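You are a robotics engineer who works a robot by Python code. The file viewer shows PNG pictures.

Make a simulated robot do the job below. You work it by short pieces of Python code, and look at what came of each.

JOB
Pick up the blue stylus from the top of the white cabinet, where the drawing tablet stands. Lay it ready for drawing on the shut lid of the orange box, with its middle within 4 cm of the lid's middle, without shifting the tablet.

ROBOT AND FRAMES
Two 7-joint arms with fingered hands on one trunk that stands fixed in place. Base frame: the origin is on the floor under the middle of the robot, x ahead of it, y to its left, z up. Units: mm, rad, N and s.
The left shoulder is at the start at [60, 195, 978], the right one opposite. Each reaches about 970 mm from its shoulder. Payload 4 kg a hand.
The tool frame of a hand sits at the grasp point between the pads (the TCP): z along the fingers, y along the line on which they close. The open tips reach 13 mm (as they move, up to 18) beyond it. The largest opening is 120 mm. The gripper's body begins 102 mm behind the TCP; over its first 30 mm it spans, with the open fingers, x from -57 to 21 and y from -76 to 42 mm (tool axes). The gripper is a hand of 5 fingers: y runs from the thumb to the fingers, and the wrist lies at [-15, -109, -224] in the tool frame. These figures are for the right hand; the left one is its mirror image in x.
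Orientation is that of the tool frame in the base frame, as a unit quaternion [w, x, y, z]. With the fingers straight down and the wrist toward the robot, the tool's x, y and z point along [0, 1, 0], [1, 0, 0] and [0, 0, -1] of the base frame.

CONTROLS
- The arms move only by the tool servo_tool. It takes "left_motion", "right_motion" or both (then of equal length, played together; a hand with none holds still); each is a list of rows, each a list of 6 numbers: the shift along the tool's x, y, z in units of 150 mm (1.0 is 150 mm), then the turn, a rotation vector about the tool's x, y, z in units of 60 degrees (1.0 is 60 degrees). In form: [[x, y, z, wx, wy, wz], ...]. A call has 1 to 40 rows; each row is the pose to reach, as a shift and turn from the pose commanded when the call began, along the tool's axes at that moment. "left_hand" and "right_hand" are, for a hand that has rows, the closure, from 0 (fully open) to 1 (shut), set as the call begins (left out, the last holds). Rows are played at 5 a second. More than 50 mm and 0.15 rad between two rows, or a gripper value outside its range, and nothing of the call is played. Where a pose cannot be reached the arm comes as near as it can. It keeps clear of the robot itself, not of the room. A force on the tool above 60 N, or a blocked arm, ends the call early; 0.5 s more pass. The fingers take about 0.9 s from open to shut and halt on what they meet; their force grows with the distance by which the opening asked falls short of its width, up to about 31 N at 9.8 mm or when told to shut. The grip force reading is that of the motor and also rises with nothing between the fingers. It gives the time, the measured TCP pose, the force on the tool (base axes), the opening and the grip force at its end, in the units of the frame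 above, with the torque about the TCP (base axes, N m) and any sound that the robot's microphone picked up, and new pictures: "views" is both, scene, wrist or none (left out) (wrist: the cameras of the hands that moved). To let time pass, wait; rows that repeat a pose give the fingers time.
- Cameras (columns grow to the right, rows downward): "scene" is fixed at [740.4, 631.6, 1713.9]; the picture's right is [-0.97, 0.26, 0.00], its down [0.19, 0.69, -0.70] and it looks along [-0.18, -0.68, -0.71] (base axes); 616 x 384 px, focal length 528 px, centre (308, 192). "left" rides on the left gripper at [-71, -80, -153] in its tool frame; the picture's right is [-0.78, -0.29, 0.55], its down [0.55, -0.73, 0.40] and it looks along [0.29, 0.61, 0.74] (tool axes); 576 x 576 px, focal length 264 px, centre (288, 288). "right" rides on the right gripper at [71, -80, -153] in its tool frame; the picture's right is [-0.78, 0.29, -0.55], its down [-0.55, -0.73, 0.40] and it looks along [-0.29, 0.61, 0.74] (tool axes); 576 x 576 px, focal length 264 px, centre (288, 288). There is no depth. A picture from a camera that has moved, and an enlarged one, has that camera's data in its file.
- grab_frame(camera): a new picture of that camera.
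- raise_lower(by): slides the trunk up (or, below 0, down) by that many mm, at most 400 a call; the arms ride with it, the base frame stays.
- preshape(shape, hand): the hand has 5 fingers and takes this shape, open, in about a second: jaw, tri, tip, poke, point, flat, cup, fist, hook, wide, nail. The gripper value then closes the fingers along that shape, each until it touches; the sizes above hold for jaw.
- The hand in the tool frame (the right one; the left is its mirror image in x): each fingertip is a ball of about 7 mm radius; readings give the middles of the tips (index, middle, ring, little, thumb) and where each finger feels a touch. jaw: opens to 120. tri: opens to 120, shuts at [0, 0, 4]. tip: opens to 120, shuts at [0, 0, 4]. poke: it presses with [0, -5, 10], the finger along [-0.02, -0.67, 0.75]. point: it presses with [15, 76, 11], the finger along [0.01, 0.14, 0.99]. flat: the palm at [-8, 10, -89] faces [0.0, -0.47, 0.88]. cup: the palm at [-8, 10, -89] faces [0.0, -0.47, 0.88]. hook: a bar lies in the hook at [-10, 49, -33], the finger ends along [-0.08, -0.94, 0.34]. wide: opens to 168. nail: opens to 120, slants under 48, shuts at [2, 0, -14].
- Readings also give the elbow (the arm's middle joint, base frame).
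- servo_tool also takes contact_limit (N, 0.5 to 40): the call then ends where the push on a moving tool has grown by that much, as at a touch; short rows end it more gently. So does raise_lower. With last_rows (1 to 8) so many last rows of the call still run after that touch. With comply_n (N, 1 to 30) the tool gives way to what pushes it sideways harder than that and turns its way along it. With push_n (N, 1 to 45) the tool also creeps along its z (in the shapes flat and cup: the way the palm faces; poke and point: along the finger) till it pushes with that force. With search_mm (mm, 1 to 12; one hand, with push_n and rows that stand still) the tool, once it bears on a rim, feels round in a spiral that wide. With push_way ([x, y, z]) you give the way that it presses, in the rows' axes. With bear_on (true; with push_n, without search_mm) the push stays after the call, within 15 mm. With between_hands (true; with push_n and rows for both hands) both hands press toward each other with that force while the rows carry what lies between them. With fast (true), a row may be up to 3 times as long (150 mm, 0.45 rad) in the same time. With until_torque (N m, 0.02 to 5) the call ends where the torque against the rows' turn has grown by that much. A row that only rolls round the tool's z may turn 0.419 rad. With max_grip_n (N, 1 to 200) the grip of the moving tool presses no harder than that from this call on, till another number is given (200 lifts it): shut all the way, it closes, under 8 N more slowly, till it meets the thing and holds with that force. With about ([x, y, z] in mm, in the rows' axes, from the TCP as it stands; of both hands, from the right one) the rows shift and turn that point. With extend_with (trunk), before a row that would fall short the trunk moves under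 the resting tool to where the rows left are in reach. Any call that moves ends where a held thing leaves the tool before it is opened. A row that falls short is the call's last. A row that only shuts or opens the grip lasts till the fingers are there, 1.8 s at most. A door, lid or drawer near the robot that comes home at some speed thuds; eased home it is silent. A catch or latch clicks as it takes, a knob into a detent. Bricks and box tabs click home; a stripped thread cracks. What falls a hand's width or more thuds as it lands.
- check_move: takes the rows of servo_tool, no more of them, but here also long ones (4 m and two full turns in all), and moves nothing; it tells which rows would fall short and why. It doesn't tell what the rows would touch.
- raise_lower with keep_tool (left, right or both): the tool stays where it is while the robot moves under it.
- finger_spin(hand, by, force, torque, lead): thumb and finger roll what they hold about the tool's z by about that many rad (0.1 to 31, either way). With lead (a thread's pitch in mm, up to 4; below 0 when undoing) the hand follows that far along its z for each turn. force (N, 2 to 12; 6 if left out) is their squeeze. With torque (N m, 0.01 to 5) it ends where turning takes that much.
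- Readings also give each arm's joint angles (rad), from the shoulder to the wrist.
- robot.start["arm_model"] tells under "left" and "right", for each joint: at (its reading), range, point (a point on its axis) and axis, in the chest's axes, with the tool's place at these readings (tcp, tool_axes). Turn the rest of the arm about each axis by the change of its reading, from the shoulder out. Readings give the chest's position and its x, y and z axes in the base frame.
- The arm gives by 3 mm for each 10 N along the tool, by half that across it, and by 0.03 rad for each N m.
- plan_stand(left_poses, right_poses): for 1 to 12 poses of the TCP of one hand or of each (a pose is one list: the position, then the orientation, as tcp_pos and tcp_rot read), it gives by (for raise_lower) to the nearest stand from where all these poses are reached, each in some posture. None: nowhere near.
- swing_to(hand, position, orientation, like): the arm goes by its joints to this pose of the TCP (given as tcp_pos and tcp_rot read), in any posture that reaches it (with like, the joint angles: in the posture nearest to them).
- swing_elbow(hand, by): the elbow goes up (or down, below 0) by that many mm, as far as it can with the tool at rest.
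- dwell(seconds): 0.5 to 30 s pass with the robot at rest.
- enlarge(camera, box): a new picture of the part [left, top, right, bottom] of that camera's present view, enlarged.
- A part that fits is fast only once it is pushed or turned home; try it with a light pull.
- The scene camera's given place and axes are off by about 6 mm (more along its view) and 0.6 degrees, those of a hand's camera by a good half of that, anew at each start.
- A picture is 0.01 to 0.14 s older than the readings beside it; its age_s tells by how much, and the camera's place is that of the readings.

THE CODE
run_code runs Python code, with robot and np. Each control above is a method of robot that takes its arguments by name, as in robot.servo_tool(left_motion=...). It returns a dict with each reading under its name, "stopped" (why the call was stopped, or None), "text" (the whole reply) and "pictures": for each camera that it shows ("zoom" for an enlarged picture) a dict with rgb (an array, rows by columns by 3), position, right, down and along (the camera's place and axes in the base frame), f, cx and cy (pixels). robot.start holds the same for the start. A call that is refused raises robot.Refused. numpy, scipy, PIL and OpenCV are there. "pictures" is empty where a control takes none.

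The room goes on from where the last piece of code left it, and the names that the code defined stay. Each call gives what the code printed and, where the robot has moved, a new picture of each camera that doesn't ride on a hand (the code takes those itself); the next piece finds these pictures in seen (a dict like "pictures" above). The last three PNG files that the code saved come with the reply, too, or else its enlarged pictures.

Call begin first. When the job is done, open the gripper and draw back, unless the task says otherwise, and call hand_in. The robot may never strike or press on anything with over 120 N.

Request:
begin()

```text
The code runs in /workdir/runs/start0.
clock: 0.0
left_tcp_pos: [564.1, -14.5, 1058.8]
left_tcp_rot: [0.0, 0.708, 0.707, -0.001]
left_wrist_force: [0.5, -0.4, 0.9]
left_moment: [0.0, 0.0, -0.01]
left_gripper_width: 119.9
left_grasp_force: 0.0
left_shape: jaw
left_fingertips: [[-5.8, 67.1, 5.4], [11.0, 67.4, 5.6], [27.8, 67.9, 0.8], [42.5, 69.0, -17.6], [-0.2, -67.2, 2.0]]
left_joint angles: [-1.576, 0.864, -1.377, 1.59, 0.375, 0.824, 0.222]
left_elbow: [97.2, 18.1, 1281.1]
right_tcp_pos: [388.2, -481.7, 961.2]
right_tcp_rot: [-0.002, 0.707, 0.707, 0.0]
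right_wrist_force: [0.6, -1.0, -0.3]
right_moment: [-0.02, -0.02, -0.02]
right_gripper_width: 119.7
right_grasp_force: 0.1
right_shape: jaw
right_fingertips: [[5.8, 67.1, 6.0], [-12.0, 66.7, 4.8], [-27.5, 68.5, -0.4], [-42.8, 68.5, -18.2], [-0.6, -67.2, 1.7]]
right_joint angles: [0.759, -0.25, 0.164, 2.035, 0.241, 0.649, -0.843]
right_elbow: [28.6, -276.8, 1322.8]
trunk travel left (down, up): [-400.0, 190.0]
chest position: [1.5, -0.8, 978.9]
chest axes: [[1.0, 0.0002, -0.0009], [-0.0002, 1.0, 0.0014], [0.0009, -0.0014, 1.0]]
at 0 s; pictures: scene
```

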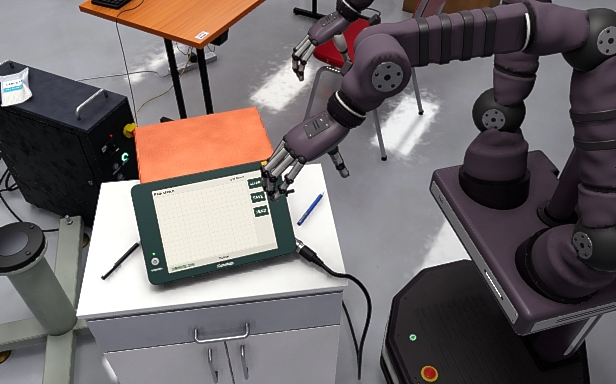

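```python
import numpy as np
from PIL import Image
print(robot.start.keys())
print(robot.start['arm_model'])
for c in ['left','right']:
    r=robot.grab_frame(camera=c)
    p=r['pictures'][c]
    print({k:v for k,v in p.items() if k!='rgb'})
    Image.fromarray(p['rgb']).save(f'{c}.png')
r=robot.enlarge(camera='scene',box=[60,90,380,330])
p=r['pictures']['zoom']
print({k:v for k,v in p.items() if k!='rgb'},p['rgb'].shape)
Image.fromarray(p['rgb']).save('z.png')
```

```text
dict_keys(['stopped', 'text', 'clock', 'left_tcp_pos', 'left_tcp_rot', 'left_wrist_force', 'left_moment', 'left_gripper_width', 'left_grasp_force', 'left_shape', 'left_fingertips', 'left_joint angles', 'left_elbow', 'right_tcp_pos', 'right_tcp_rot', 'right_wrist_force', 'right_moment', 'right_gripper_width', 'right_grasp_force', 'right_shape', 'right_fingertips', 'right_joint angles', 'right_elbow', 'trunk travel left (down, up)', 'chest position', 'chest axes', 'pictures', 'arm_model'])
{'left': {'at': [-1.57568, 0.86411, -1.37706, 1.59052, 0.37455, 0.82449, 0.22131], 'range': [[-2.25147, 2.25147], [-1.46608, 2.05949], [-2.56563, 2.56563], [0.03491, 2.56563], [-2.86234, 2.86234], [-2.00713, 2.00713], [-3.00197, 3.00197]], 'point': [[59.2, 138.8, -156.0], [59.1, 196.0, 0.1], [58.6, 144.1, 92.2], [94.4, 16.7, 303.6], [206.0, -20.3, 324.0], [453.3, 3.9, 306.3], [495.5, 3.7, 250.4]], 'axis': [[-0.0009, 0.3442, 0.9389], [1.0, -0.0046, 0.0026], [0.0045, 0.4905, -0.8714], [0.1951, 0.8542, 0.4819], [-0.9807, 0.1625, 0.109], [0.1761, 0.9757, 0.1304], [-0.6032, 0.0023, 0.7976]], 'slides': [False, False, False, False, False, False, False], 'tcp': [562.3, -11.7, 82.8], 'tool_axes': [[0.0011, 1.0, -0.0021], [1.0, -0.001, 0.0018], [0.0018, -0.0021, -1.0]]}, 'right': {'at': [0.75974, -0.25011, 0.16371, 2.03488, 0.24138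, 0.64926, -0.84352], 'range': [[-2.25147, 2.25147], [-1.46608, 2.05949], [-2.56563, 2.56563], [0.03491, 2.56563], [-2.86234, 2.86234], [-2.00713, 2.00713], [-3.00197, 3.00197]], 'point': [[59.2, -136.5, -155.6], [59.1, -193.3, 0.6], [40.0, -211.4, 103.0], [25.9, -275.8, 343.6], [124.0, -342.7, 332.5], [278.0, -494.6, 208.9], [320.1, -494.7, 153.1]], 'axis': [[0.0009, 0.3416, -0.9398], [0.6886, 0.6813, 0.2483], [-0.1803, -0.1708, 0.9687], [0.5649, 0.7882, 0.2441], [0.8008, -0.4523, -0.3927], [0.5962, 0.6656, 0.449], [0.6025, -0.0013, -0.7981]], 'slides': [False, False, False, False, False, False, False], 'tcp': [386.8, -480.0, -14.7], 'tool_axes': [[-0.0001, 1.0, -0.0016], [1.0, 0.0001, 0.0009], [0.0009, -0.0016, -1.0]]}}
{'position': array([ 484.5,  -85.2, 1212.1]), 'right': array([-0.2921, -0.7836, -0.5484]), 'down': array([-0.7348,  0.5508, -0.3958]), 'along': array([ 0.6122,  0.2873, -0.7367]), 'f': 263.7, 'cx': 288.0, 'cy': 288.0, 'age_s': 0.037}
{'position': array([ 308.5, -412.6, 1116.4]), 'right': array([ 0.2921, -0.7855,  0.5457]), 'down': array([-0.7347, -0.5496, -0.3979]), 'along': array([ 0.6124, -0.2847, -0.7375]), 'f': 263.7, 'cx': 288.0, 'cy': 288.0, 'age_s': 0.035}
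{'position': array([ 740.4,  631.6, 1713.9]), 'right': array([-0.9652,  0.2617,  0.    ]), 'down': array([ 0.1863,  0.6872, -0.7022]), 'along': array([-0.1837, -0.6777, -0.712 ]), 'f': 844.0, 'cx': 448.8, 'cy': 163.2, 'age_s': 0.029} (384, 616, 3)
at 0 s; pictures: left.png, right.png, z.png
```

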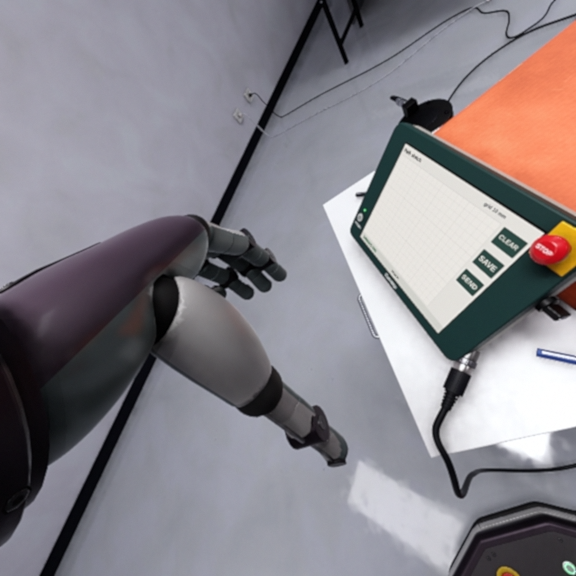

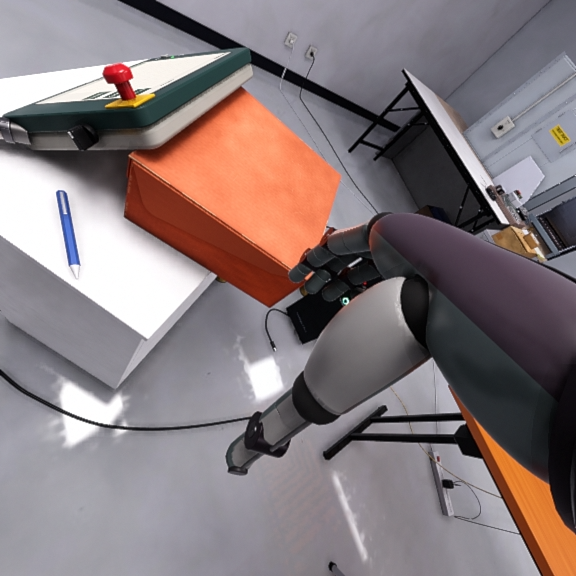

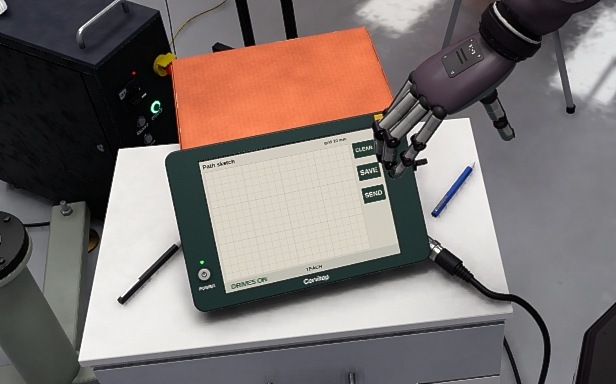

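```python
from scipy.spatial.transform import Rotation as R
def ray(p,u,v):
    d=np.array(p['along'])+np.array(p['right'])*(u-p['cx'])/p['f']+np.array(p['down'])*(v-p['cy'])/p['f']
    return np.array(p['position'],float),d/np.linalg.norm(d)
def tri(obs):
    A=np.zeros((3,3));b=np.zeros(3)
    rs=[ray(*o) for o in obs]
    for o,d in rs:
        M=np.eye(3)-np.outer(d,d);A+=M;b+=M@o
    x=np.linalg.solve(A,b)
    return x.round(1),[round(float(np.linalg.norm(np.cross(x-o,d))),1) for o,d in rs]
def onz(p,u,v,z):
    o,d=ray(p,u,v);return (o+d*(z-o[2])/d[2]).round(1)
def proj(p,x):
    d=np.array(x)-np.array(p['position'])
    w=d@p['along'];return (round(p['cx']+p['f']*(d@p['right'])/w,1),round(p['cy']+p['f']*(d@p['down'])/w,1))
def zoom(cam,box,name):
    p=robot.enlarge(camera=cam,box=box)['pictures']['zoom']
    Image.fromarray(p['rgb']).save(name+'.png');return p
def grab(cam,name):
    p=robot.grab_frame(camera=cam)['pictures'][cam]
    Image.fromarray(p['rgb']).save(name+'.png');return p
S0=grab('scene','s0');L0=grab('left','l0');R0=grab('right','r0')
zs=zoom('scene',[250,160,360,270],'zs')
zr=zoom('right',[0,130,200,330],'zr')
zl=zoom('left',[416,200,576,400],'zl')
print(zs['rgb'].shape,zr['rgb'].shape,zl['rgb'].shape)
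```

```text
(384, 616, 3) (576, 576, 3) (576, 576, 3)
at 0 s; pictures: zs.png, zr.png, zl.png
```

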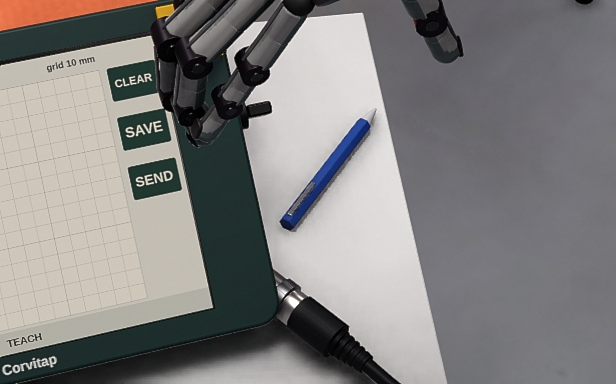

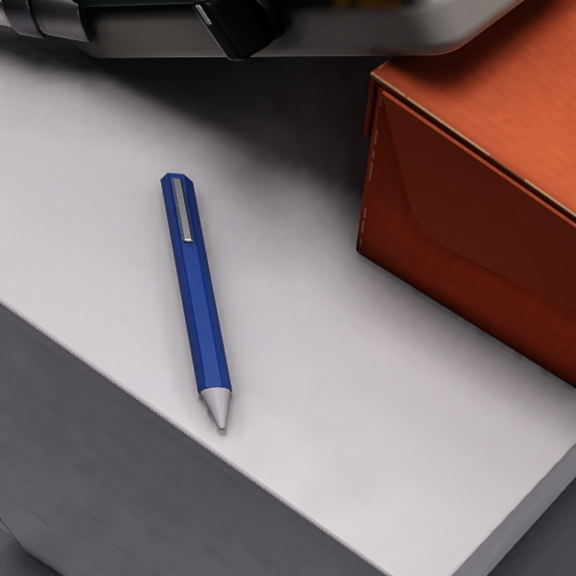

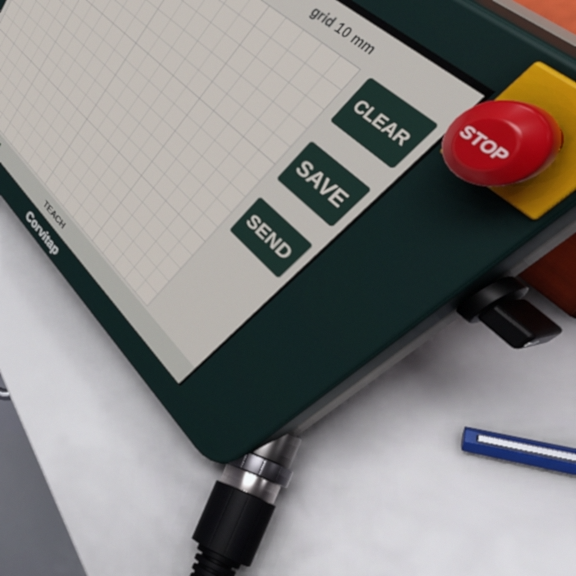

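```python
print('tip',tri([(zs,375,109),(zr,222,431)]))
print('end',tri([(zs,285,225),(zr,177,177),(zl,464,439)]))
print('end sr',tri([(zs,285,225),(zr,177,177)]))
print('end lr',tri([(zr,177,177),(zl,464,439)]))
print('cab corner near right',tri([(zs,363,13),(R0,146,339)]))
print('cab corner near left',tri([(S0,348,285),(L0,431,457)]))
print('cab corner far left',tri([(S0,77,316),(L0,324,205)]))
print('key',tri([(zs,268,108),(zr,236,45),(zl,538,335)]))
print('lid far right',tri([(S0,136,126),(R0,341,176)]))
print('lid near right',tri([(S0,257,107),(R0,316,281)]))
print('stop',tri([(zl,485,143),(R0,117,68)]))
for z in [830,835,840]:
  print(z,onz(zr,360,250,z),onz(R0,146,339,z),onz(R0,216,276,z))
za=zoom('right',[100,60,380,340],'za')
zb=zoom('scene',[110,80,310,220],'zb')
```

```text
tip (array([ 443.6, -293.8,  731.6]), [2.0, 2.0])
end (array([ 538.9, -198.7,  732.5]), [1.4, 2.0, 1.3])
end sr (array([ 538.2, -199.2,  732.6]), [1.6, 1.6])
end lr (array([ 539.2, -197.9,  730.4]), [1.3, 1.3])
cab corner near right (array([ 420.8, -402.6,  727.3]), [2.7, 2.7])
cab corner near left (array([476.8,  -3.4, 725.5]), [1.3, 1.3])
cab corner far left (array([1059.5,  -80.9,  721.6]), [1.1, 1.1])
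key (array([ 546.7, -220.9,  828.7]), [2.9, 1.8, 3.6])
lid far right (array([ 888. , -537.8,  849.5]), [3.9, 3.9])
lid near right (array([ 567.8, -549.3,  849.8]), [4.4, 4.4])
stop (array([ 593.8, -224.5,  907.4]), [0.1, 0.1])
830 [ 495.1 -309.2  830. ] [ 389.4 -404.3  830. ] [ 495.2 -427.5  830. ]
835 [ 491.8 -311.   835. ] [ 388.  -404.5  835. ] [ 491.9 -427.3  835. ]
840 [ 488.6 -312.8  840. ] [ 386.6 -404.6  840. ] [ 488.7 -427.   840. ]
at 0 s; pictures: za.png, zb.png
```

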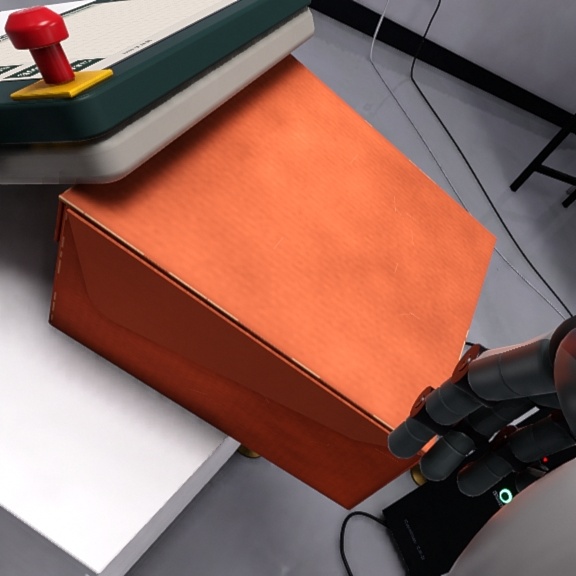

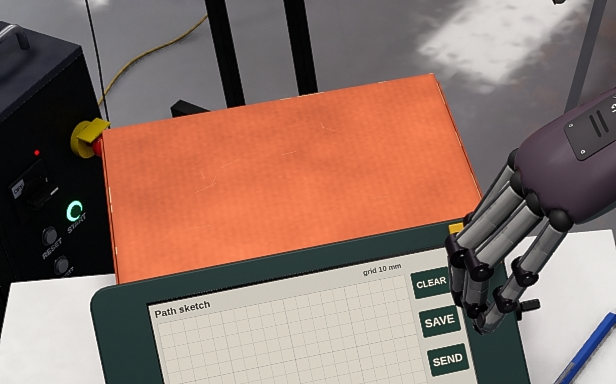

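```python
for z in [845,850]:
    print(z,'R',onz(za,62,195,z),onz(za,496,240,z),onz(za,293,55,z),onz(za,390,430,z),onz(za,465,350,z))
    print(z,'S',onz(zb,103,129,z),onz(zb,433,73,z),onz(zb,117,283,z),onz(zb,480,196,z))
print('box bottom',onz(za,50,322,726),onz(za,349,509,726),'cab',onz(za,243,443,726),onz(za,99,574,726))
def q2R(q): return R.from_quat([q[1],q[2],q[3],q[0]])
def R2q(r):
    q=r.as_quat();return [float(q[3]),float(q[0]),float(q[1]),float(q[2])]
def down(yaw):
    a=np.radians(yaw);y=np.array([np.cos(a),np.sin(a),0]);z=np.array([0,0,-1.]);x=np.cross(y,z)
    return R.from_matrix(np.c_[x,y,z])
st=dict(robot.start)
def upd(r):
    for k,v in r.items():
        if k not in('pictures',): st[k]=v
    return r
def pose(h): return np.array(st[h+'_tcp_pos'],float),q2R(st[h+'_tcp_rot'])
def rows_to(h,P,Q=None,step=30,astep=0.1):
    p,q=pose(h)
    if Q is None: Q=q
    d=q.inv().apply(np.array(P,float)-p);w=(q.inv()*Q).as_rotvec()
    n=max(1,int(np.ceil(np.linalg.norm(d)/step)),int(np.ceil(np.linalg.norm(w)/astep)))
    return [list(map(float,np.r_[d*k/n/150,w*k/n/(np.pi/3)])) for k in range(1,n+1)]
def show(r,h):
    print('stop:',r['stopped'],'| t',r.get('clock'),{k[len(h)+1:]:v for k,v in r.items() if k.startswith(h+'_')})
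def move(h,P,Q=None,step=30,astep=0.1,**kw):
    r=robot.servo_tool(**{h+'_motion':rows_to(h,P,Q,step,astep)},**kw);upd(r);show(r,h);return r
print(robot.plan_stand(right_poses=[[491,-246,735]+R2q(down(-45)),[491,-246,950]+R2q(down(-45)),[725,-425,858]+R2q(down(-45)),[725,-425,950]+R2q(down(-45))])['text'])
print(robot.check_move(right_motion=rows_to('right',[491,-246,950],down(-45)))['text'])
print(robot.check_move(right_motion=rows_to('right',[491,-246,735],down(-45)))['text'])
print(robot.check_move(left_motion=rows_to('left',[564,150,1060]))['text'])
```

```text
845 R [ 562.8 -267.   845. ] [ 888.  -537.2  845. ] [ 885.4 -273.6  845. ] [ 565.1 -508.8  845. ] [ 695.9 -544.4  845. ]
845 S [ 892.4 -546.4  845. ] [ 569.1 -551.8  845. ] [ 889.2 -326.8  845. ] [ 564.2 -356.1  845. ]
850 R [ 558.1 -269.7  850. ] [ 877.4 -534.9  850. ] [ 874.8 -276.2  850. ] [ 560.3 -507.   850. ] [ 688.8 -542.   850. ]
850 S [ 891.5 -539.6  850. ] [ 570.1 -545.   850. ] [ 888.3 -321.3  850. ] [ 565.2 -350.4  850. ]
box bottom [ 562.6 -270.8  726. ] [ 569.5 -543.9  726. ] cab [ 566.5 -435.4  726. ] [ 420.  -403.6  726. ]
by: 100.0
every row is in reach
right fingertips at the last pose, as now bent (base frame): [[542.0, -289.0, 946.0], [530.0, -301.0, 946.0], [519.0, -314.0, 951.0], [509.0, -325.0, 969.0], [443.0, -199.0, 948.0]]
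right hand would fall short: row 11, 12 (row 11: joint 1, 4, 7 at its end (1 is at the shoulder); short by 10.0 mm and 0.017 rad; another posture of the arm reaches the last pose; with extend_with the robot looks for a place from which the rows are in reach)
right fingertips at the last pose, as now bent (base frame): [[543.0, -290.0, 731.0], [531.0, -302.0, 731.0], [519.0, -314.0, 736.0], [509.0, -326.0, 754.0], [444.0, -199.0, 733.0]]
every row is in reach
left fingertips at the last pose, as now bent (base frame): [[630.0, 145.0, 1056.0], [630.0, 162.0, 1056.0], [631.0, 179.0, 1061.0], [632.0, 194.0, 1079.0], [496.0, 151.0, 1059.0]]
at 0 s; pictures: scene
```

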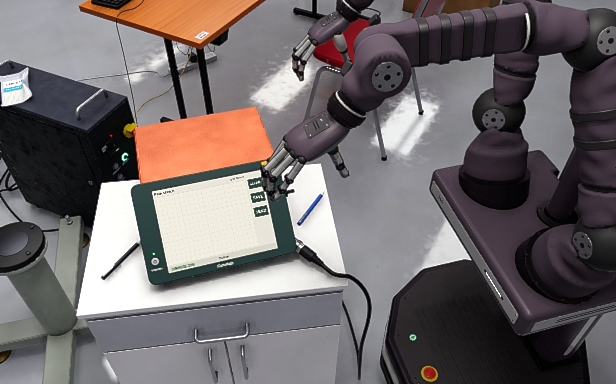

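```python
r=move('left',[540,170,1080],views='none')
for P in [[491,-246,735],[491,-246,850],[491,-246,950],[726,-407,855],[726,-407,950]]:
    for yaw in [-45,-20,0,20]:
        print(P,yaw,robot.plan_stand(right_poses=[P+R2q(down(yaw))])['text'])
l1=grab('left','l1')
```

```text
stop: None | t 2.9 {'tcp_pos': [540.8, 170.2, 1080.0], 'tcp_rot': [0.0, 0.708, 0.706, 0.0], 'wrist_force': [-0.3, 0.6, 0.1], 'moment': [0.01, 0.01, 0.0], 'gripper_width': 119.9, 'grasp_force': 0.0, 'shape': 'jaw', 'fingertips': [[-5.8, 67.1, 5.4], [11.0, 67.4, 5.6], [27.8, 67.9, 0.8], [42.5, 69.0, -17.6], [-0.2, -67.2, 2.0]], 'joint angles': [-1.67, 0.578, -1.662, 1.778, 0.264, 0.778, -0.059], 'elbow': [82.3, 115.1, 1322.9]}
[491, -246, 735] -45 by: 0.0
[491, -246, 735] -20 by: 0.0
[491, -246, 735] 0 by: 0.0
[491, -246, 735] 20 by: 0.0
[491, -246, 850] -45 by: 0.0
[491, -246, 850] -20 by: 0.0
[491, -246, 850] 0 by: 0.0
[491, -246, 850] 20 by: 0.0
[491, -246, 950] -45 by: 0.0
[491, -246, 950] -20 by: 0.0
[491, -246, 950] 0 by: 0.0
[491, -246, 950] 20 by: 0.0
[726, -407, 855] -45 by: 100.0
[726, -407, 855] -20 by: 100.0
[726, -407, 855] 0 by: 100.0
[726, -407, 855] 20 by: 100.0
[726, -407, 950] -45 by: 100.0
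[726, -407, 950] -20 by: 100.0
[726, -407, 950] 0 by: 100.0
[726, -407, 950] 20 by: 100.0
at 3 s; pictures: scene, l1.png
```

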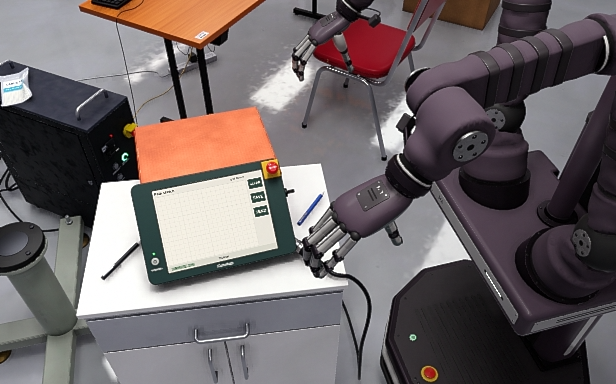

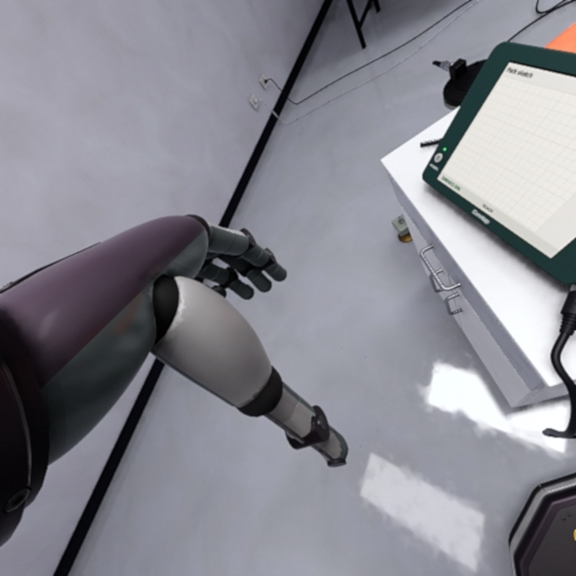

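```python
r=upd(robot.preshape(shape='nail',hand='right'));show(r,'right')
r=move('right',[420,-400,980],down(-20),views='none',right_hand=0.72)
r=move('right',[470,-260,960],down(-45),views='none')
R1=grab('right','r1')
```

```text
stop: None | t 3.8 {'tcp_pos': [388.1, -481.6, 961.4], 'tcp_rot': [-0.002, 0.707, 0.707, 0.0], 'wrist_force': [0.4, -1.1, -0.7], 'moment': [-0.01, 0.02, 0.02], 'gripper_width': 119.7, 'grasp_force': 0.0, 'shape': 'nail', 'fingertips': [[-0.5, 67.5, 5.5], [-8.6, -7.3, -50.5], [-24.4, -11.3, -59.1], [-38.0, -12.9, -65.7], [-0.2, -66.9, 0.3]], 'joint angles': [0.759, -0.25, 0.164, 2.033, 0.241, 0.651, -0.843], 'elbow': [28.9, -277.1, 1320.1]}
stop: None | t 5.9 {'tcp_pos': [418.0, -400.0, 979.6], 'tcp_rot': [0.0, 0.819, 0.573, 0.0], 'wrist_force': [-0.5, -0.4, -0.1], 'moment': [0.0, -0.02, 0.0], 'gripper_width': 33.8, 'grasp_force': 0.1, 'shape': 'nail', 'fingertips': [[0.3, 24.0, -12.7], [-8.8, -6.6, -56.1], [-23.9, -9.5, -65.8], [-36.4, -10.9, -73.1], [0.1, -24.9, -15.1]], 'joint angles': [1.058, -0.435, 0.707, 2.243, -0.038, 0.459, -0.021], 'elbow': [20.1, -195.9, 1331.8]}
stop: None | t 7.7 {'tcp_pos': [469.1, -259.7, 961.6], 'tcp_rot': [0.002, 0.923, 0.384, -0.001], 'wrist_force': [-0.1, 0.6, -0.7], 'moment': [-0.01, 0.02, -0.02], 'gripper_width': 33.8, 'grasp_force': 0.0, 'shape': 'nail', 'fingertips': [[0.3, 24.0, -12.7], [-8.8, -6.6, -56.1], [-23.9, -9.5, -65.8], [-36.4, -10.9, -73.1], [0.1, -24.9, -15.1]], 'joint angles': [1.499, -0.855, 1.421, 2.217, 0.098, 0.541, 0.719], 'elbow': [77.2, -27.9, 1286.4]}
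at 8 s; pictures: scene, r1.png
```

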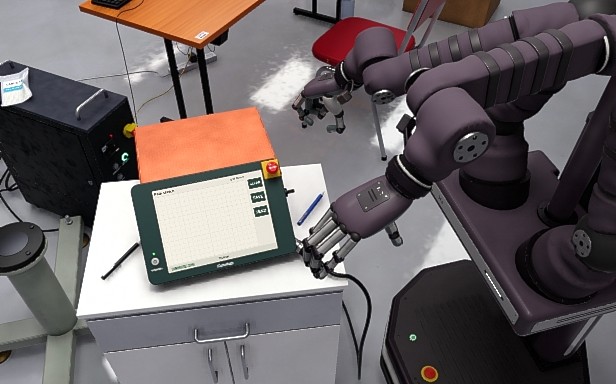

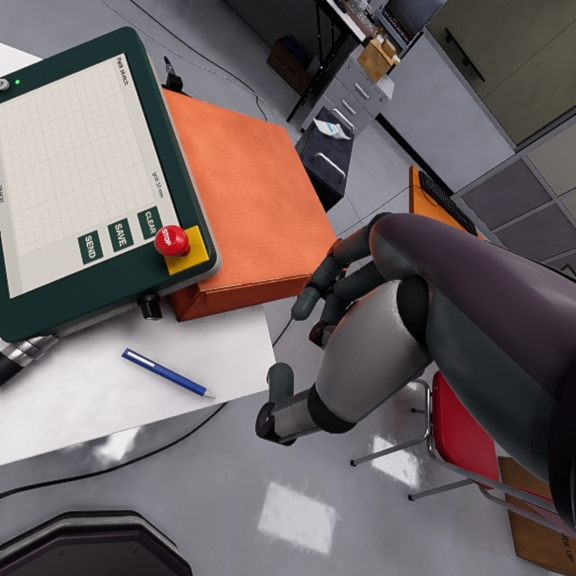

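```python
z1=zoom('right',[100,300,240,440],'z1')
z2=zoom('right',[140,60,380,340],'z2')
print(robot.check_move(right_motion=rows_to('right',[491,-246,722],down(-45)))['text'])
print(robot.check_move(right_motion=rows_to('right',[726,-407,960],down(-20)))['text'])
print(robot.check_move(right_motion=rows_to('right',[726,-407,845],down(-20)))['text'])
```

```text
every row is in reach
right fingertips at the last pose, as now bent (base frame): [[511.0, -263.0, 734.0], [483.0, -247.0, 777.0], [470.0, -256.0, 787.0], [460.0, -264.0, 794.0], [476.0, -228.0, 736.0]]
every row is in reach
right fingertips at the last pose, as now bent (base frame): [[750.0, -416.0, 973.0], [718.0, -414.0, 1015.0], [710.0, -427.0, 1025.0], [705.0, -439.0, 1032.0], [704.0, -399.0, 974.0]]
every row is in reach
right fingertips at the last pose, as now bent (base frame): [[751.0, -416.0, 858.0], [718.0, -414.0, 900.0], [710.0, -427.0, 910.0], [705.0, -439.0, 917.0], [705.0, -399.0, 859.0]]
at 8 s; pictures: scene, z1.png, z2.png
```

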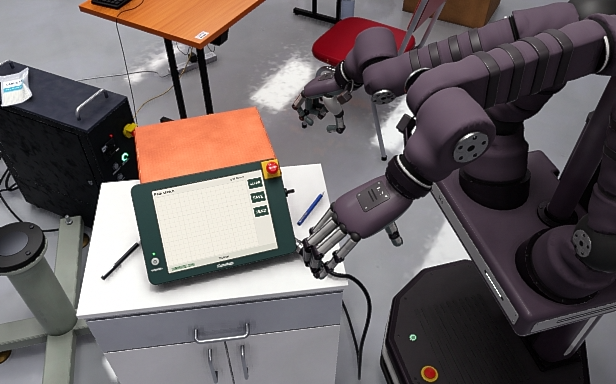

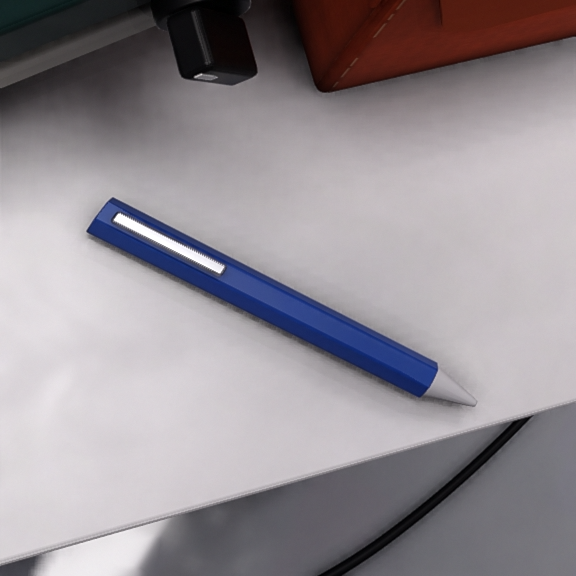

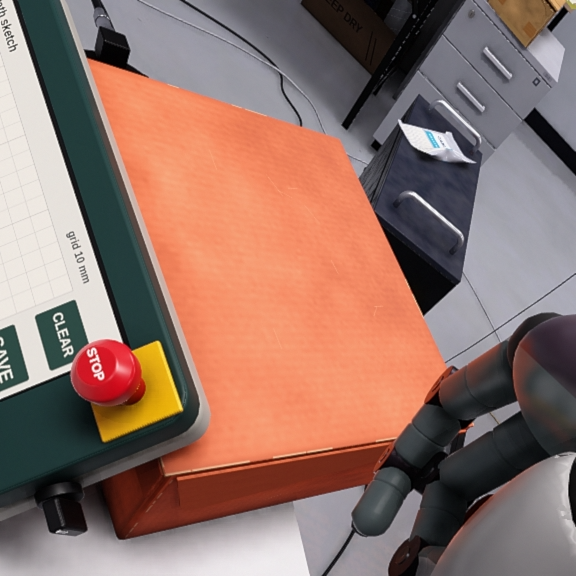

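```python
print('tip',tri([(z1,476,404),(zr,222,431)]),tri([(z1,476,404),(zr,222,431),(zs,375,109)]))
print('end',tri([(z1,99,216),(zr,177,177)]))
print('clip end',tri([(z1,223,270),(zr,189,241)]))
print('box bottom',tri([(z1,328,92),(zr,360,251)]))
print('lid nl',tri([(z2,165,475),(za,62,195)]))
print('lid fr',tri([(z2,340,139),(za,496,240)]))
print('key',tri([(z1,212,78),(zr,225,35)]))
print('cab corner',tri([(R1,276,368),(R0,146,339)]))
print('stop',tri([(z2,102,368),(za,35,15)]))
print(onz(z1,110,198,733),onz(z1,88,234,733),onz(z1,437,364,733),onz(z1,420,398,733))
```

```text
tip (array([ 444.7, -291.9,  726.2]), [1.3, 1.3]) (array([ 444.6, -292.8,  730.8]), [2.2, 2.4, 2.4])
end (array([ 538.3, -197.5,  730.4]), [0.3, 0.3])
clip end (array([ 511.3, -225.5,  734.1]), [1.0, 1.0])
box bottom (array([ 562.9, -272.1,  725.7]), [0.4, 0.4])
lid nl (array([ 564. , -266.2,  843.5]), [0.1, 0.1])
lid fr (array([ 895.6, -538.9,  841.8]), [0.3, 0.3])
key (array([ 547.6, -216. ,  826.2]), [0.6, 0.6])
cab corner (array([ 439. , -406.9,  705.9]), [15.4, 15.4])
stop (array([ 590.7, -226. ,  909.6]), [0.6, 0.6])
[ 542.6 -201.1  733. ] [ 533.6 -193.8  733. ] [ 462.7 -281.4  733. ] [ 454.6 -273.3  733. ]
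at 8 s; pictures: none, as the robot has not moved
```

```python
r=move('right',[485,-246,900],down(-45),views='none',right_hand=0.8)
r=move('right',[491,-245,790],down(-45),step=15,views='none',contact_limit=5)
R2=grab('right','r2')
z3=zoom('right',[130,250,370,490],'z3')
zs2=zoom('scene',[240,120,400,260],'zs2')
```

```text
stop: None | t 9.0 {'tcp_pos': [485.6, -247.3, 899.3], 'tcp_rot': [0.001, 0.925, 0.381, 0.001], 'wrist_force': [-0.2, -1.0, 0.3], 'moment': [0.01, 0.01, -0.02], 'gripper_width': 24.7, 'grasp_force': 0.0, 'shape': 'nail', 'fingertips': [[0.8, 18.8, -14.1], [-8.0, -7.6, -56.8], [-24.2, -9.5, -65.0], [-36.4, -10.9, -73.1], [1.1, -18.7, -14.9]], 'joint angles': [1.646, -0.908, 1.613, 2.255, 0.159, 0.391, 0.78], 'elbow': [119.8, -10.5, 1277.8]}
stop: None | t 14.2 {'tcp_pos': [493.5, -242.9, 789.6], 'tcp_rot': [0.0, 0.923, 0.385, 0.001], 'wrist_force': [1.4, -0.4, -0.6], 'moment': [0.0, 0.01, -0.01], 'gripper_width': 24.7, 'grasp_force': 0.1, 'shape': 'nail', 'fingertips': [[0.8, 18.8, -14.1], [-8.0, -7.6, -56.8], [-24.2, -9.5, -65.0], [-36.4, -10.9, -73.1], [1.1, -18.7, -14.9]], 'joint angles': [1.897, -1.019, 1.916, 2.302, 0.274, 0.105, 0.817], 'elbow': [190.8, 8.8, 1238.3]}
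at 14 s; pictures: scene, r2.png, z3.png, zs2.png
```

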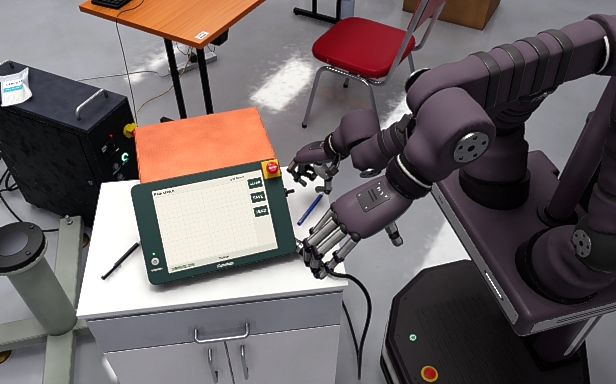

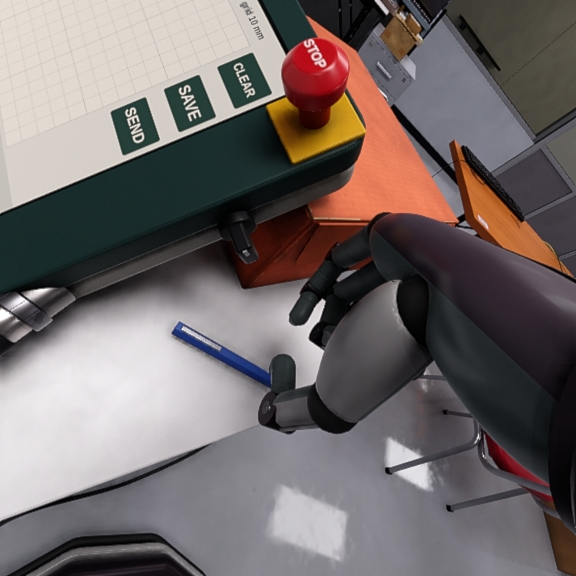

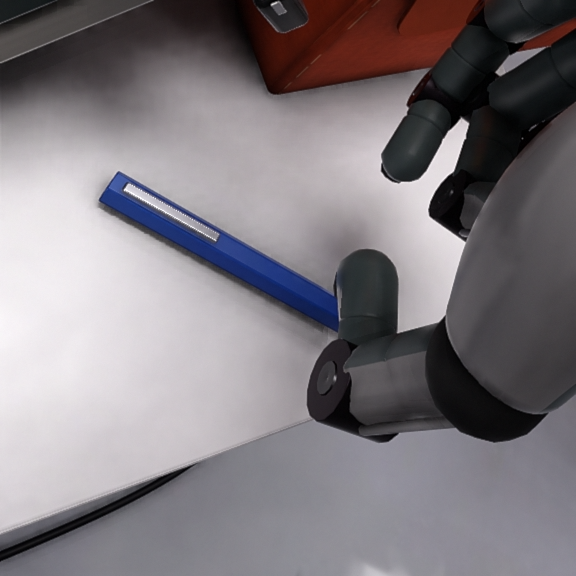

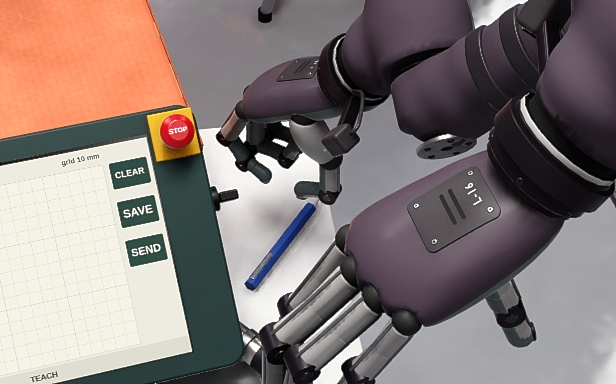

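```python
print('end',tri([(z1,99,216),(zr,177,177),(z3,110,188)]),tri([(z1,99,216),(z3,110,188)]))
print('clip end',tri([(z1,223,270),(zr,189,241),(z3,217,238)]),tri([(z1,223,270),(z3,217,238)]))
p,q=pose('right')
for z in [729,731,733]:
    a=onz(z3,110,188,z);b=onz(z3,335,312,z)
    print(z,a,b,q.inv().apply(a-p).round(1),q.inv().apply(b-p).round(1))
for t in st['right_fingertips']: print(proj(z3,p+q.apply(t)))
```

```text
end (array([ 537.6, -198. ,  731.4]), [0.8, 0.3, 0.7]) (array([ 537. , -197.3,  735. ]), [0.7, 0.7])
clip end (array([ 511.1, -225.9,  735.1]), [0.9, 1.3, 0.7]) (array([ 511.3, -225.2,  738.5]), [0.3, 0.3])
729 [ 537.7 -199.2  729. ] [ 473.7 -264.2  729. ] [62.   0.6 60.7] [-29.2   0.9  60.5]
731 [ 537.2 -198.6  731. ] [ 473.8 -263.1  731. ] [62.1 -0.2 58.7] [-28.3   0.2  58.5]
733 [ 536.8 -198.   733. ] [ 473.9 -261.9  733. ] [62.3 -0.9 56.7] [-27.4  -0.6  56.5]
(np.float64(400.3), np.float64(168.7))
(np.float64(512.5), np.float64(228.3))
(np.float64(594.2), np.float64(264.2))
(np.float64(666.0), np.float64(290.6))
(np.float64(360.5), np.float64(289.4))
at 14 s; pictures: none, as the robot has not moved
```

```python
r=move('right',[492.5,-243.8,740],down(-45),step=10,views='none',contact_limit=3)
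z4=zoom('right',[160,230,400,470],'z4')
zs3=zoom('scene',[260,140,360,240],'zs3')
p,q=pose('right')
```

```text
stop: None | t 16.7 {'tcp_pos': [493.5, -243.7, 740.7], 'tcp_rot': [-0.002, 0.924, 0.382, -0.001], 'wrist_force': [0.3, 0.2, 0.1], 'moment': [-0.02, -0.02, -0.01], 'gripper_width': 24.7, 'grasp_force': 0.1, 'shape': 'nail', 'fingertips': [[0.8, 18.8, -14.1], [-8.0, -7.6, -56.8], [-24.2, -9.5, -65.0], [-36.4, -10.9, -73.1], [1.1, -18.7, -14.9]], 'joint angles': [2.011, -1.093, 2.042, 2.293, 0.326, 0.0, 0.834], 'elbow': [224.6, 13.4, 1209.1]}
at 17 s; pictures: scene, z4.png, zs3.png
```

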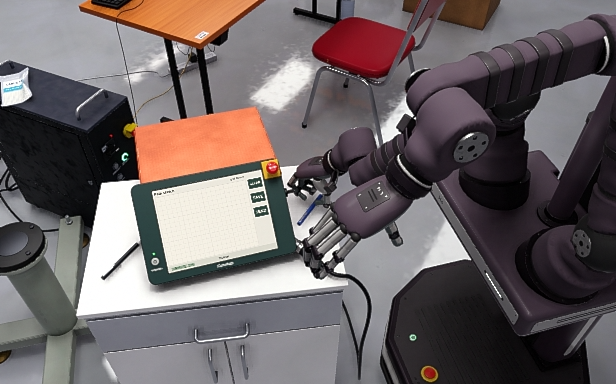

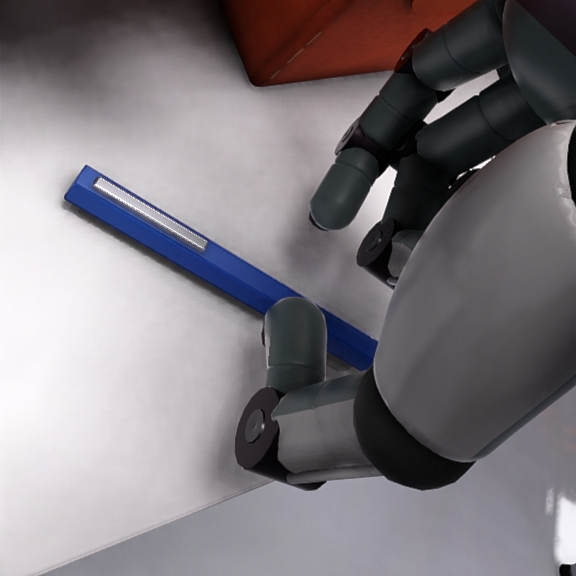

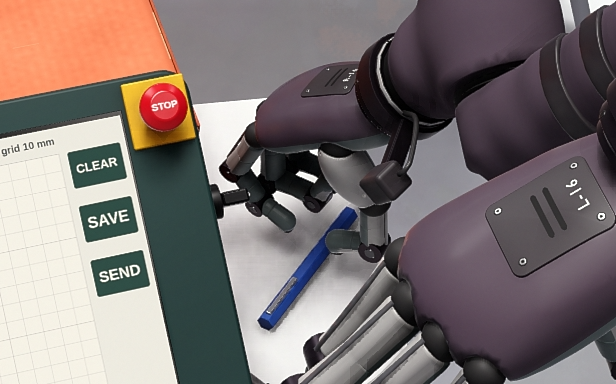

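```python
for z in [731]:
    a=onz(z4,76,183,z);b=onz(z4,372,355,z)
    print(z,a,b,q.inv().apply(a-p).round(1),q.inv().apply(b-p).round(1))
rows=[[0,0,k*2.5/150,0,0,0] for k in range(1,13)]
r=upd(robot.servo_tool(right_motion=rows,contact_limit=2.5,views='none'));show(r,'right');print(r['text'])
z5=zoom('right',[160,230,400,470],'z5')
```

```text
731 [ 537.1 -197.2  731. ] [ 464.5 -271.3  731. ] [63.7 -2.1  9.7] [-40.   -0.9   9.7]
stop: stopped in row 12 (right hand): the force on the tool changed by as much as was asked; the commanded pose now lies on the row's line, as far along as the tool got | t 19.9 {'tcp_pos': [491.9, -243.3, 714.1], 'tcp_rot': [-0.002, 0.924, 0.382, 0.0], 'wrist_force': [-0.1, -1.0, 2.0], 'moment': [0.04, -0.02, 0.02], 'gripper_width': 24.2, 'grasp_force': 0.0, 'shape': 'nail', 'fingertips': [[1.9, 18.5, -13.0], [-8.0, -7.6, -56.8], [-24.2, -9.5, -65.0], [-36.4, -10.9, -73.1], [0.5, -20.3, -14.4]], 'touch': [[4.8, 15.3, -6.2], None, None, None, [-3.4, -14.6, -5.8]], 'joint angles': [2.066, -1.136, 2.105, 2.286, 0.354, -0.063, 0.843], 'elbow': [244.6, 15.3, 1194.3]}
clock: 19.9
left_tcp_pos: [539.9, 171.6, 1080.1]
left_tcp_rot: [0.0, 0.708, 0.707, -0.001]
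left_wrist_force: [-0.1, 0.2, -0.4]
left_moment: [0.01, 0.0, -0.01]
left_gripper_width: 119.9
left_grasp_force: 0.0
left_shape: jaw
left_fingertips: [[-5.8, 67.1, 5.4], [11.0, 67.4, 5.6], [27.8, 67.9, 0.8], [42.5, 69.0, -17.6], [-0.2, -67.2, 2.0]]
left_joint angles: [-1.672, 0.579, -1.663, 1.778, 0.265, 0.778, -0.061]
left_elbow: [76.8, 115.5, 1322.3]
right_tcp_pos: [491.9, -243.3, 714.1]
right_tcp_rot: [-0.002, 0.924, 0.382, 0.0]
right_wrist_force: [-0.1, -1.0, 2.0]
right_moment: [0.04, -0.02, 0.02]
right_gripper_width: 24.2
right_grasp_force: 0.0
right_shape: nail
right_fingertips: [[1.9, 18.5, -13.0], [-8.0, -7.6, -56.8], [-24.2, -9.5, -65.0], [-36.4, -10.9, -73.1], [0.5, -20.3, -14.4]]
right_touch: [[4.8, 15.3, -6.2], -, -, -, [-3.4, -14.6, -5.8]]
right_joint angles: [2.066, -1.136, 2.105, 2.286, 0.354, -0.063, 0.843]
right_elbow: [244.6, 15.3, 1194.3]
right joints allow a turn about the tool's z of: [1.571, -1.047]
trunk travel left (down, up): [-400.0, 190.0]
chest position: [1.1, -0.3, 977.4]
chest axes: [[1.0, 0.0, -0.0014], [0.0, 1.0, -0.0002], [0.0014, 0.0002, 1.0]]
stopped in row 12 (right hand): the force on the tool changed by as much as was asked; the commanded pose now lies on the row's line, as far along as the tool got
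at 20 s; pictures: scene, z5.png
```

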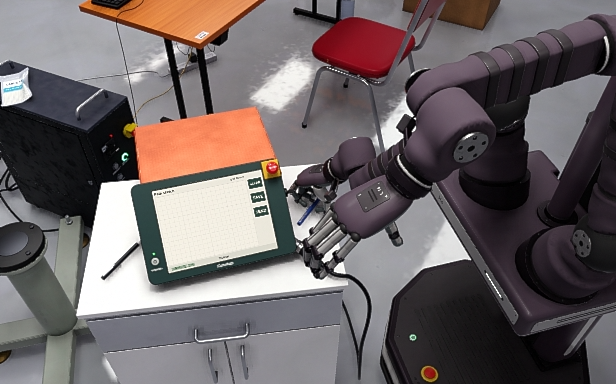

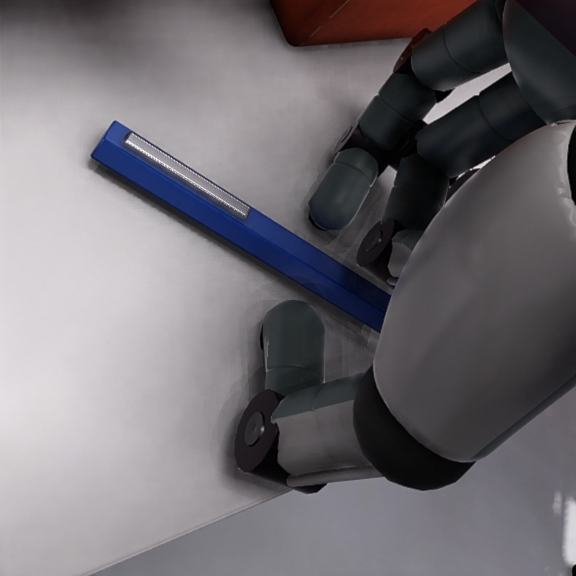

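```python
p,q=pose('right')
for z in [726,728,731]:
    a=onz(z5,104,142,z);b=onz(z5,385,312,z)
    print(z,a,b,q.inv().apply(a-p).round(1),q.inv().apply(b-p).round(1))
r=upd(robot.servo_tool(right_motion=[[0]*6]*8,right_hand=1.0,max_grip_n=5,push_n=3,views='none'));show(r,'right')
z6=zoom('right',[160,230,400,470],'z6')
```

```text
726 [ 539.  -198.1  726. ] [ 475.7 -263.5  726. ] [ 65.3   1.2 -11.8] [-25.7   2.8 -11.9]
728 [ 538.3 -197.2  728. ] [ 475.8 -261.7  728. ] [ 65.4   0.1 -13.8] [-24.4   1.6 -13.9]
731 [ 537.2 -195.9  731. ] [ 476.1 -259.   731. ] [ 65.6  -1.6 -16.8] [-22.2  -0.1 -16.9]
stop: None | t 22.0 {'tcp_pos': [491.7, -243.5, 714.1], 'tcp_rot': [-0.002, 0.924, 0.382, 0.0], 'wrist_force': [1.1, -0.8, 2.0], 'mean force': [0.4, -0.72, 2.98], 'moment': [-0.01, -0.02, 0.02], 'gripper_width': 7.2, 'grasp_force': 4.9, 'shape': 'nail', 'fingertips': [[2.0, 10.0, -13.2], [-8.6, -5.7, -68.0], [-24.3, -7.3, -75.6], [-36.7, -7.9, -82.0], [1.3, -12.6, -13.9]], 'touch': [[2.5, 6.4, -9.6], None, None, None, [0.2, -7.1, -10.5]], 'joint angles': [2.066, -1.136, 2.105, 2.286, 0.354, -0.063, 0.843], 'elbow': [244.6, 15.3, 1194.3]}
at 22 s; pictures: scene, z6.png
```

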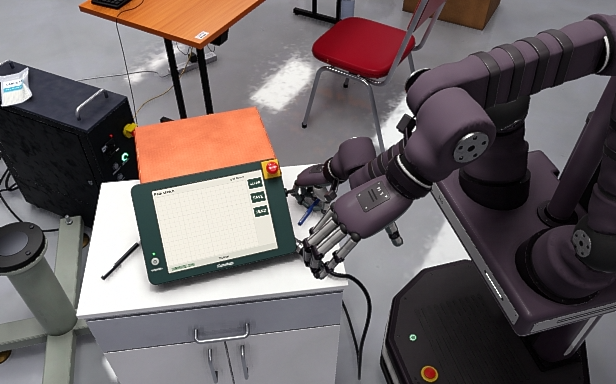

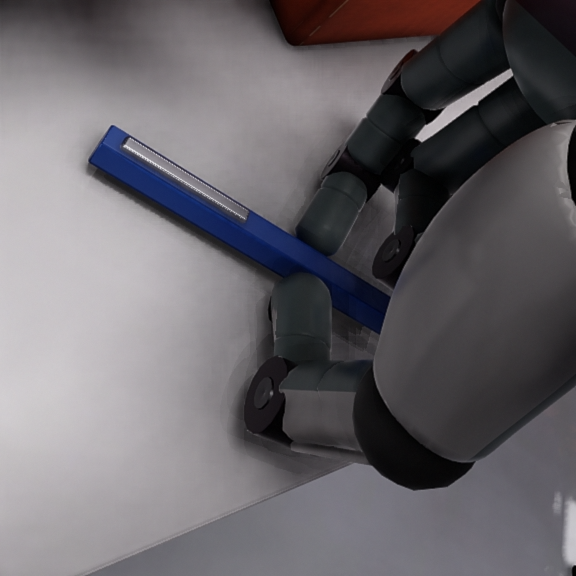

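```python
r=upd(robot.servo_tool(right_motion=[[0,0,-k*4/150,0,0,0] for k in [1,2,4,6,8]],views='none'));show(r,'right')
z7=zoom('right',[160,230,400,470],'z7')
zs4=zoom('scene',[270,150,350,230],'zs4')
```

```text
stop: None | t 23.6 {'tcp_pos': [492.0, -243.2, 745.2], 'tcp_rot': [-0.002, 0.924, 0.382, -0.001], 'wrist_force': [0.3, -0.3, 0.0], 'moment': [0.01, 0.03, 0.01], 'gripper_width': 5.3, 'grasp_force': 5.1, 'shape': 'nail', 'fingertips': [[1.8, 7.9, -12.8], [-8.0, -4.4, -67.7], [-24.3, -7.3, -75.6], [-36.7, -7.9, -82.0], [2.5, -11.5, -14.1]], 'touch': [[0.7, 3.0, -8.6], None, None, None, [0.3, -7.3, -10.4]], 'joint angles': [1.998, -1.084, 2.03, 2.297, 0.33, 0.01, 0.824], 'elbow': [223.6, 11.3, 1213.1]}
at 24 s; pictures: scene, z7.png, zs4.png
```

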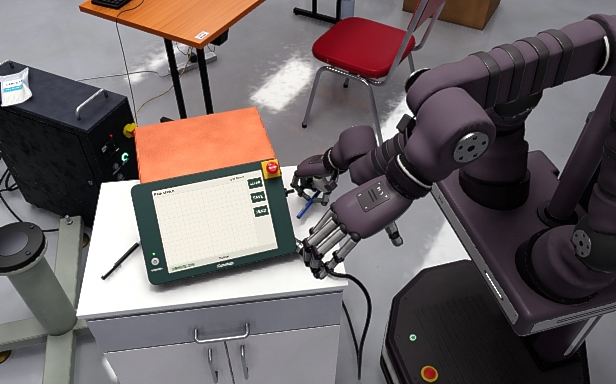

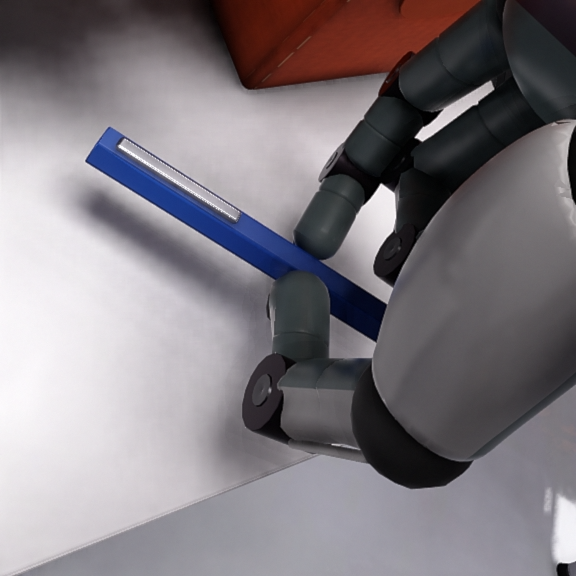

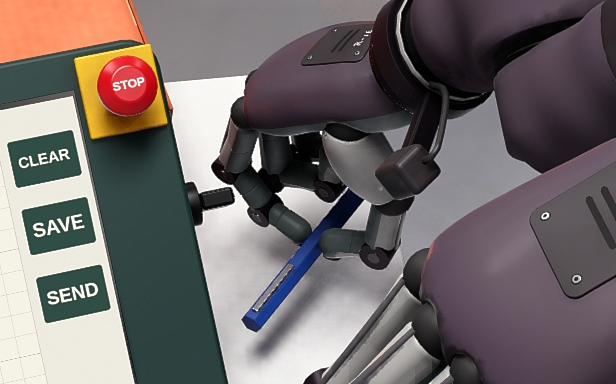

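```python
r=upd(robot.dwell(seconds=4));show(r,'right')
z8=zoom('right',[160,230,400,470],'z8')
z8b=zoom('right',[240,300,340,400],'z8b')
zs5=zoom('scene',[285,170,335,220],'zs5')
print(robot.check_move(right_motion=rows_to('right',[475,-260,960],down(-45)))['text'])
```

```text
stop: None | t 27.6 {'tcp_pos': [492.2, -243.2, 745.3], 'tcp_rot': [-0.002, 0.924, 0.382, -0.001], 'wrist_force': [0.0, 0.1, -0.6], 'mean force': [-0.02, -0.13, -0.21], 'moment': [0.01, -0.03, -0.01], 'gripper_width': 5.0, 'grasp_force': 4.6, 'shape': 'nail', 'fingertips': [[1.8, 7.9, -12.8], [-8.0, -4.4, -67.7], [-24.3, -7.3, -75.6], [-36.7, -7.9, -82.0], [2.5, -11.5, -14.1]], 'touch': [[0.2, 2.2, -9.0], None, None, None, [0.8, -6.6, -9.5]], 'joint angles': [1.998, -1.084, 2.03, 2.295, 0.33, 0.01, 0.824], 'elbow': [223.6, 11.3, 1213.1]}
every row is in reach
right fingertips at the last pose, as now bent (base frame): [[481.0, -265.0, 973.0], [465.0, -263.0, 1028.0], [452.0, -273.0, 1035.0], [442.0, -281.0, 1041.0], [467.0, -251.0, 974.0]]
at 28 s; pictures: scene, z8.png, z8b.png, zs5.png
```

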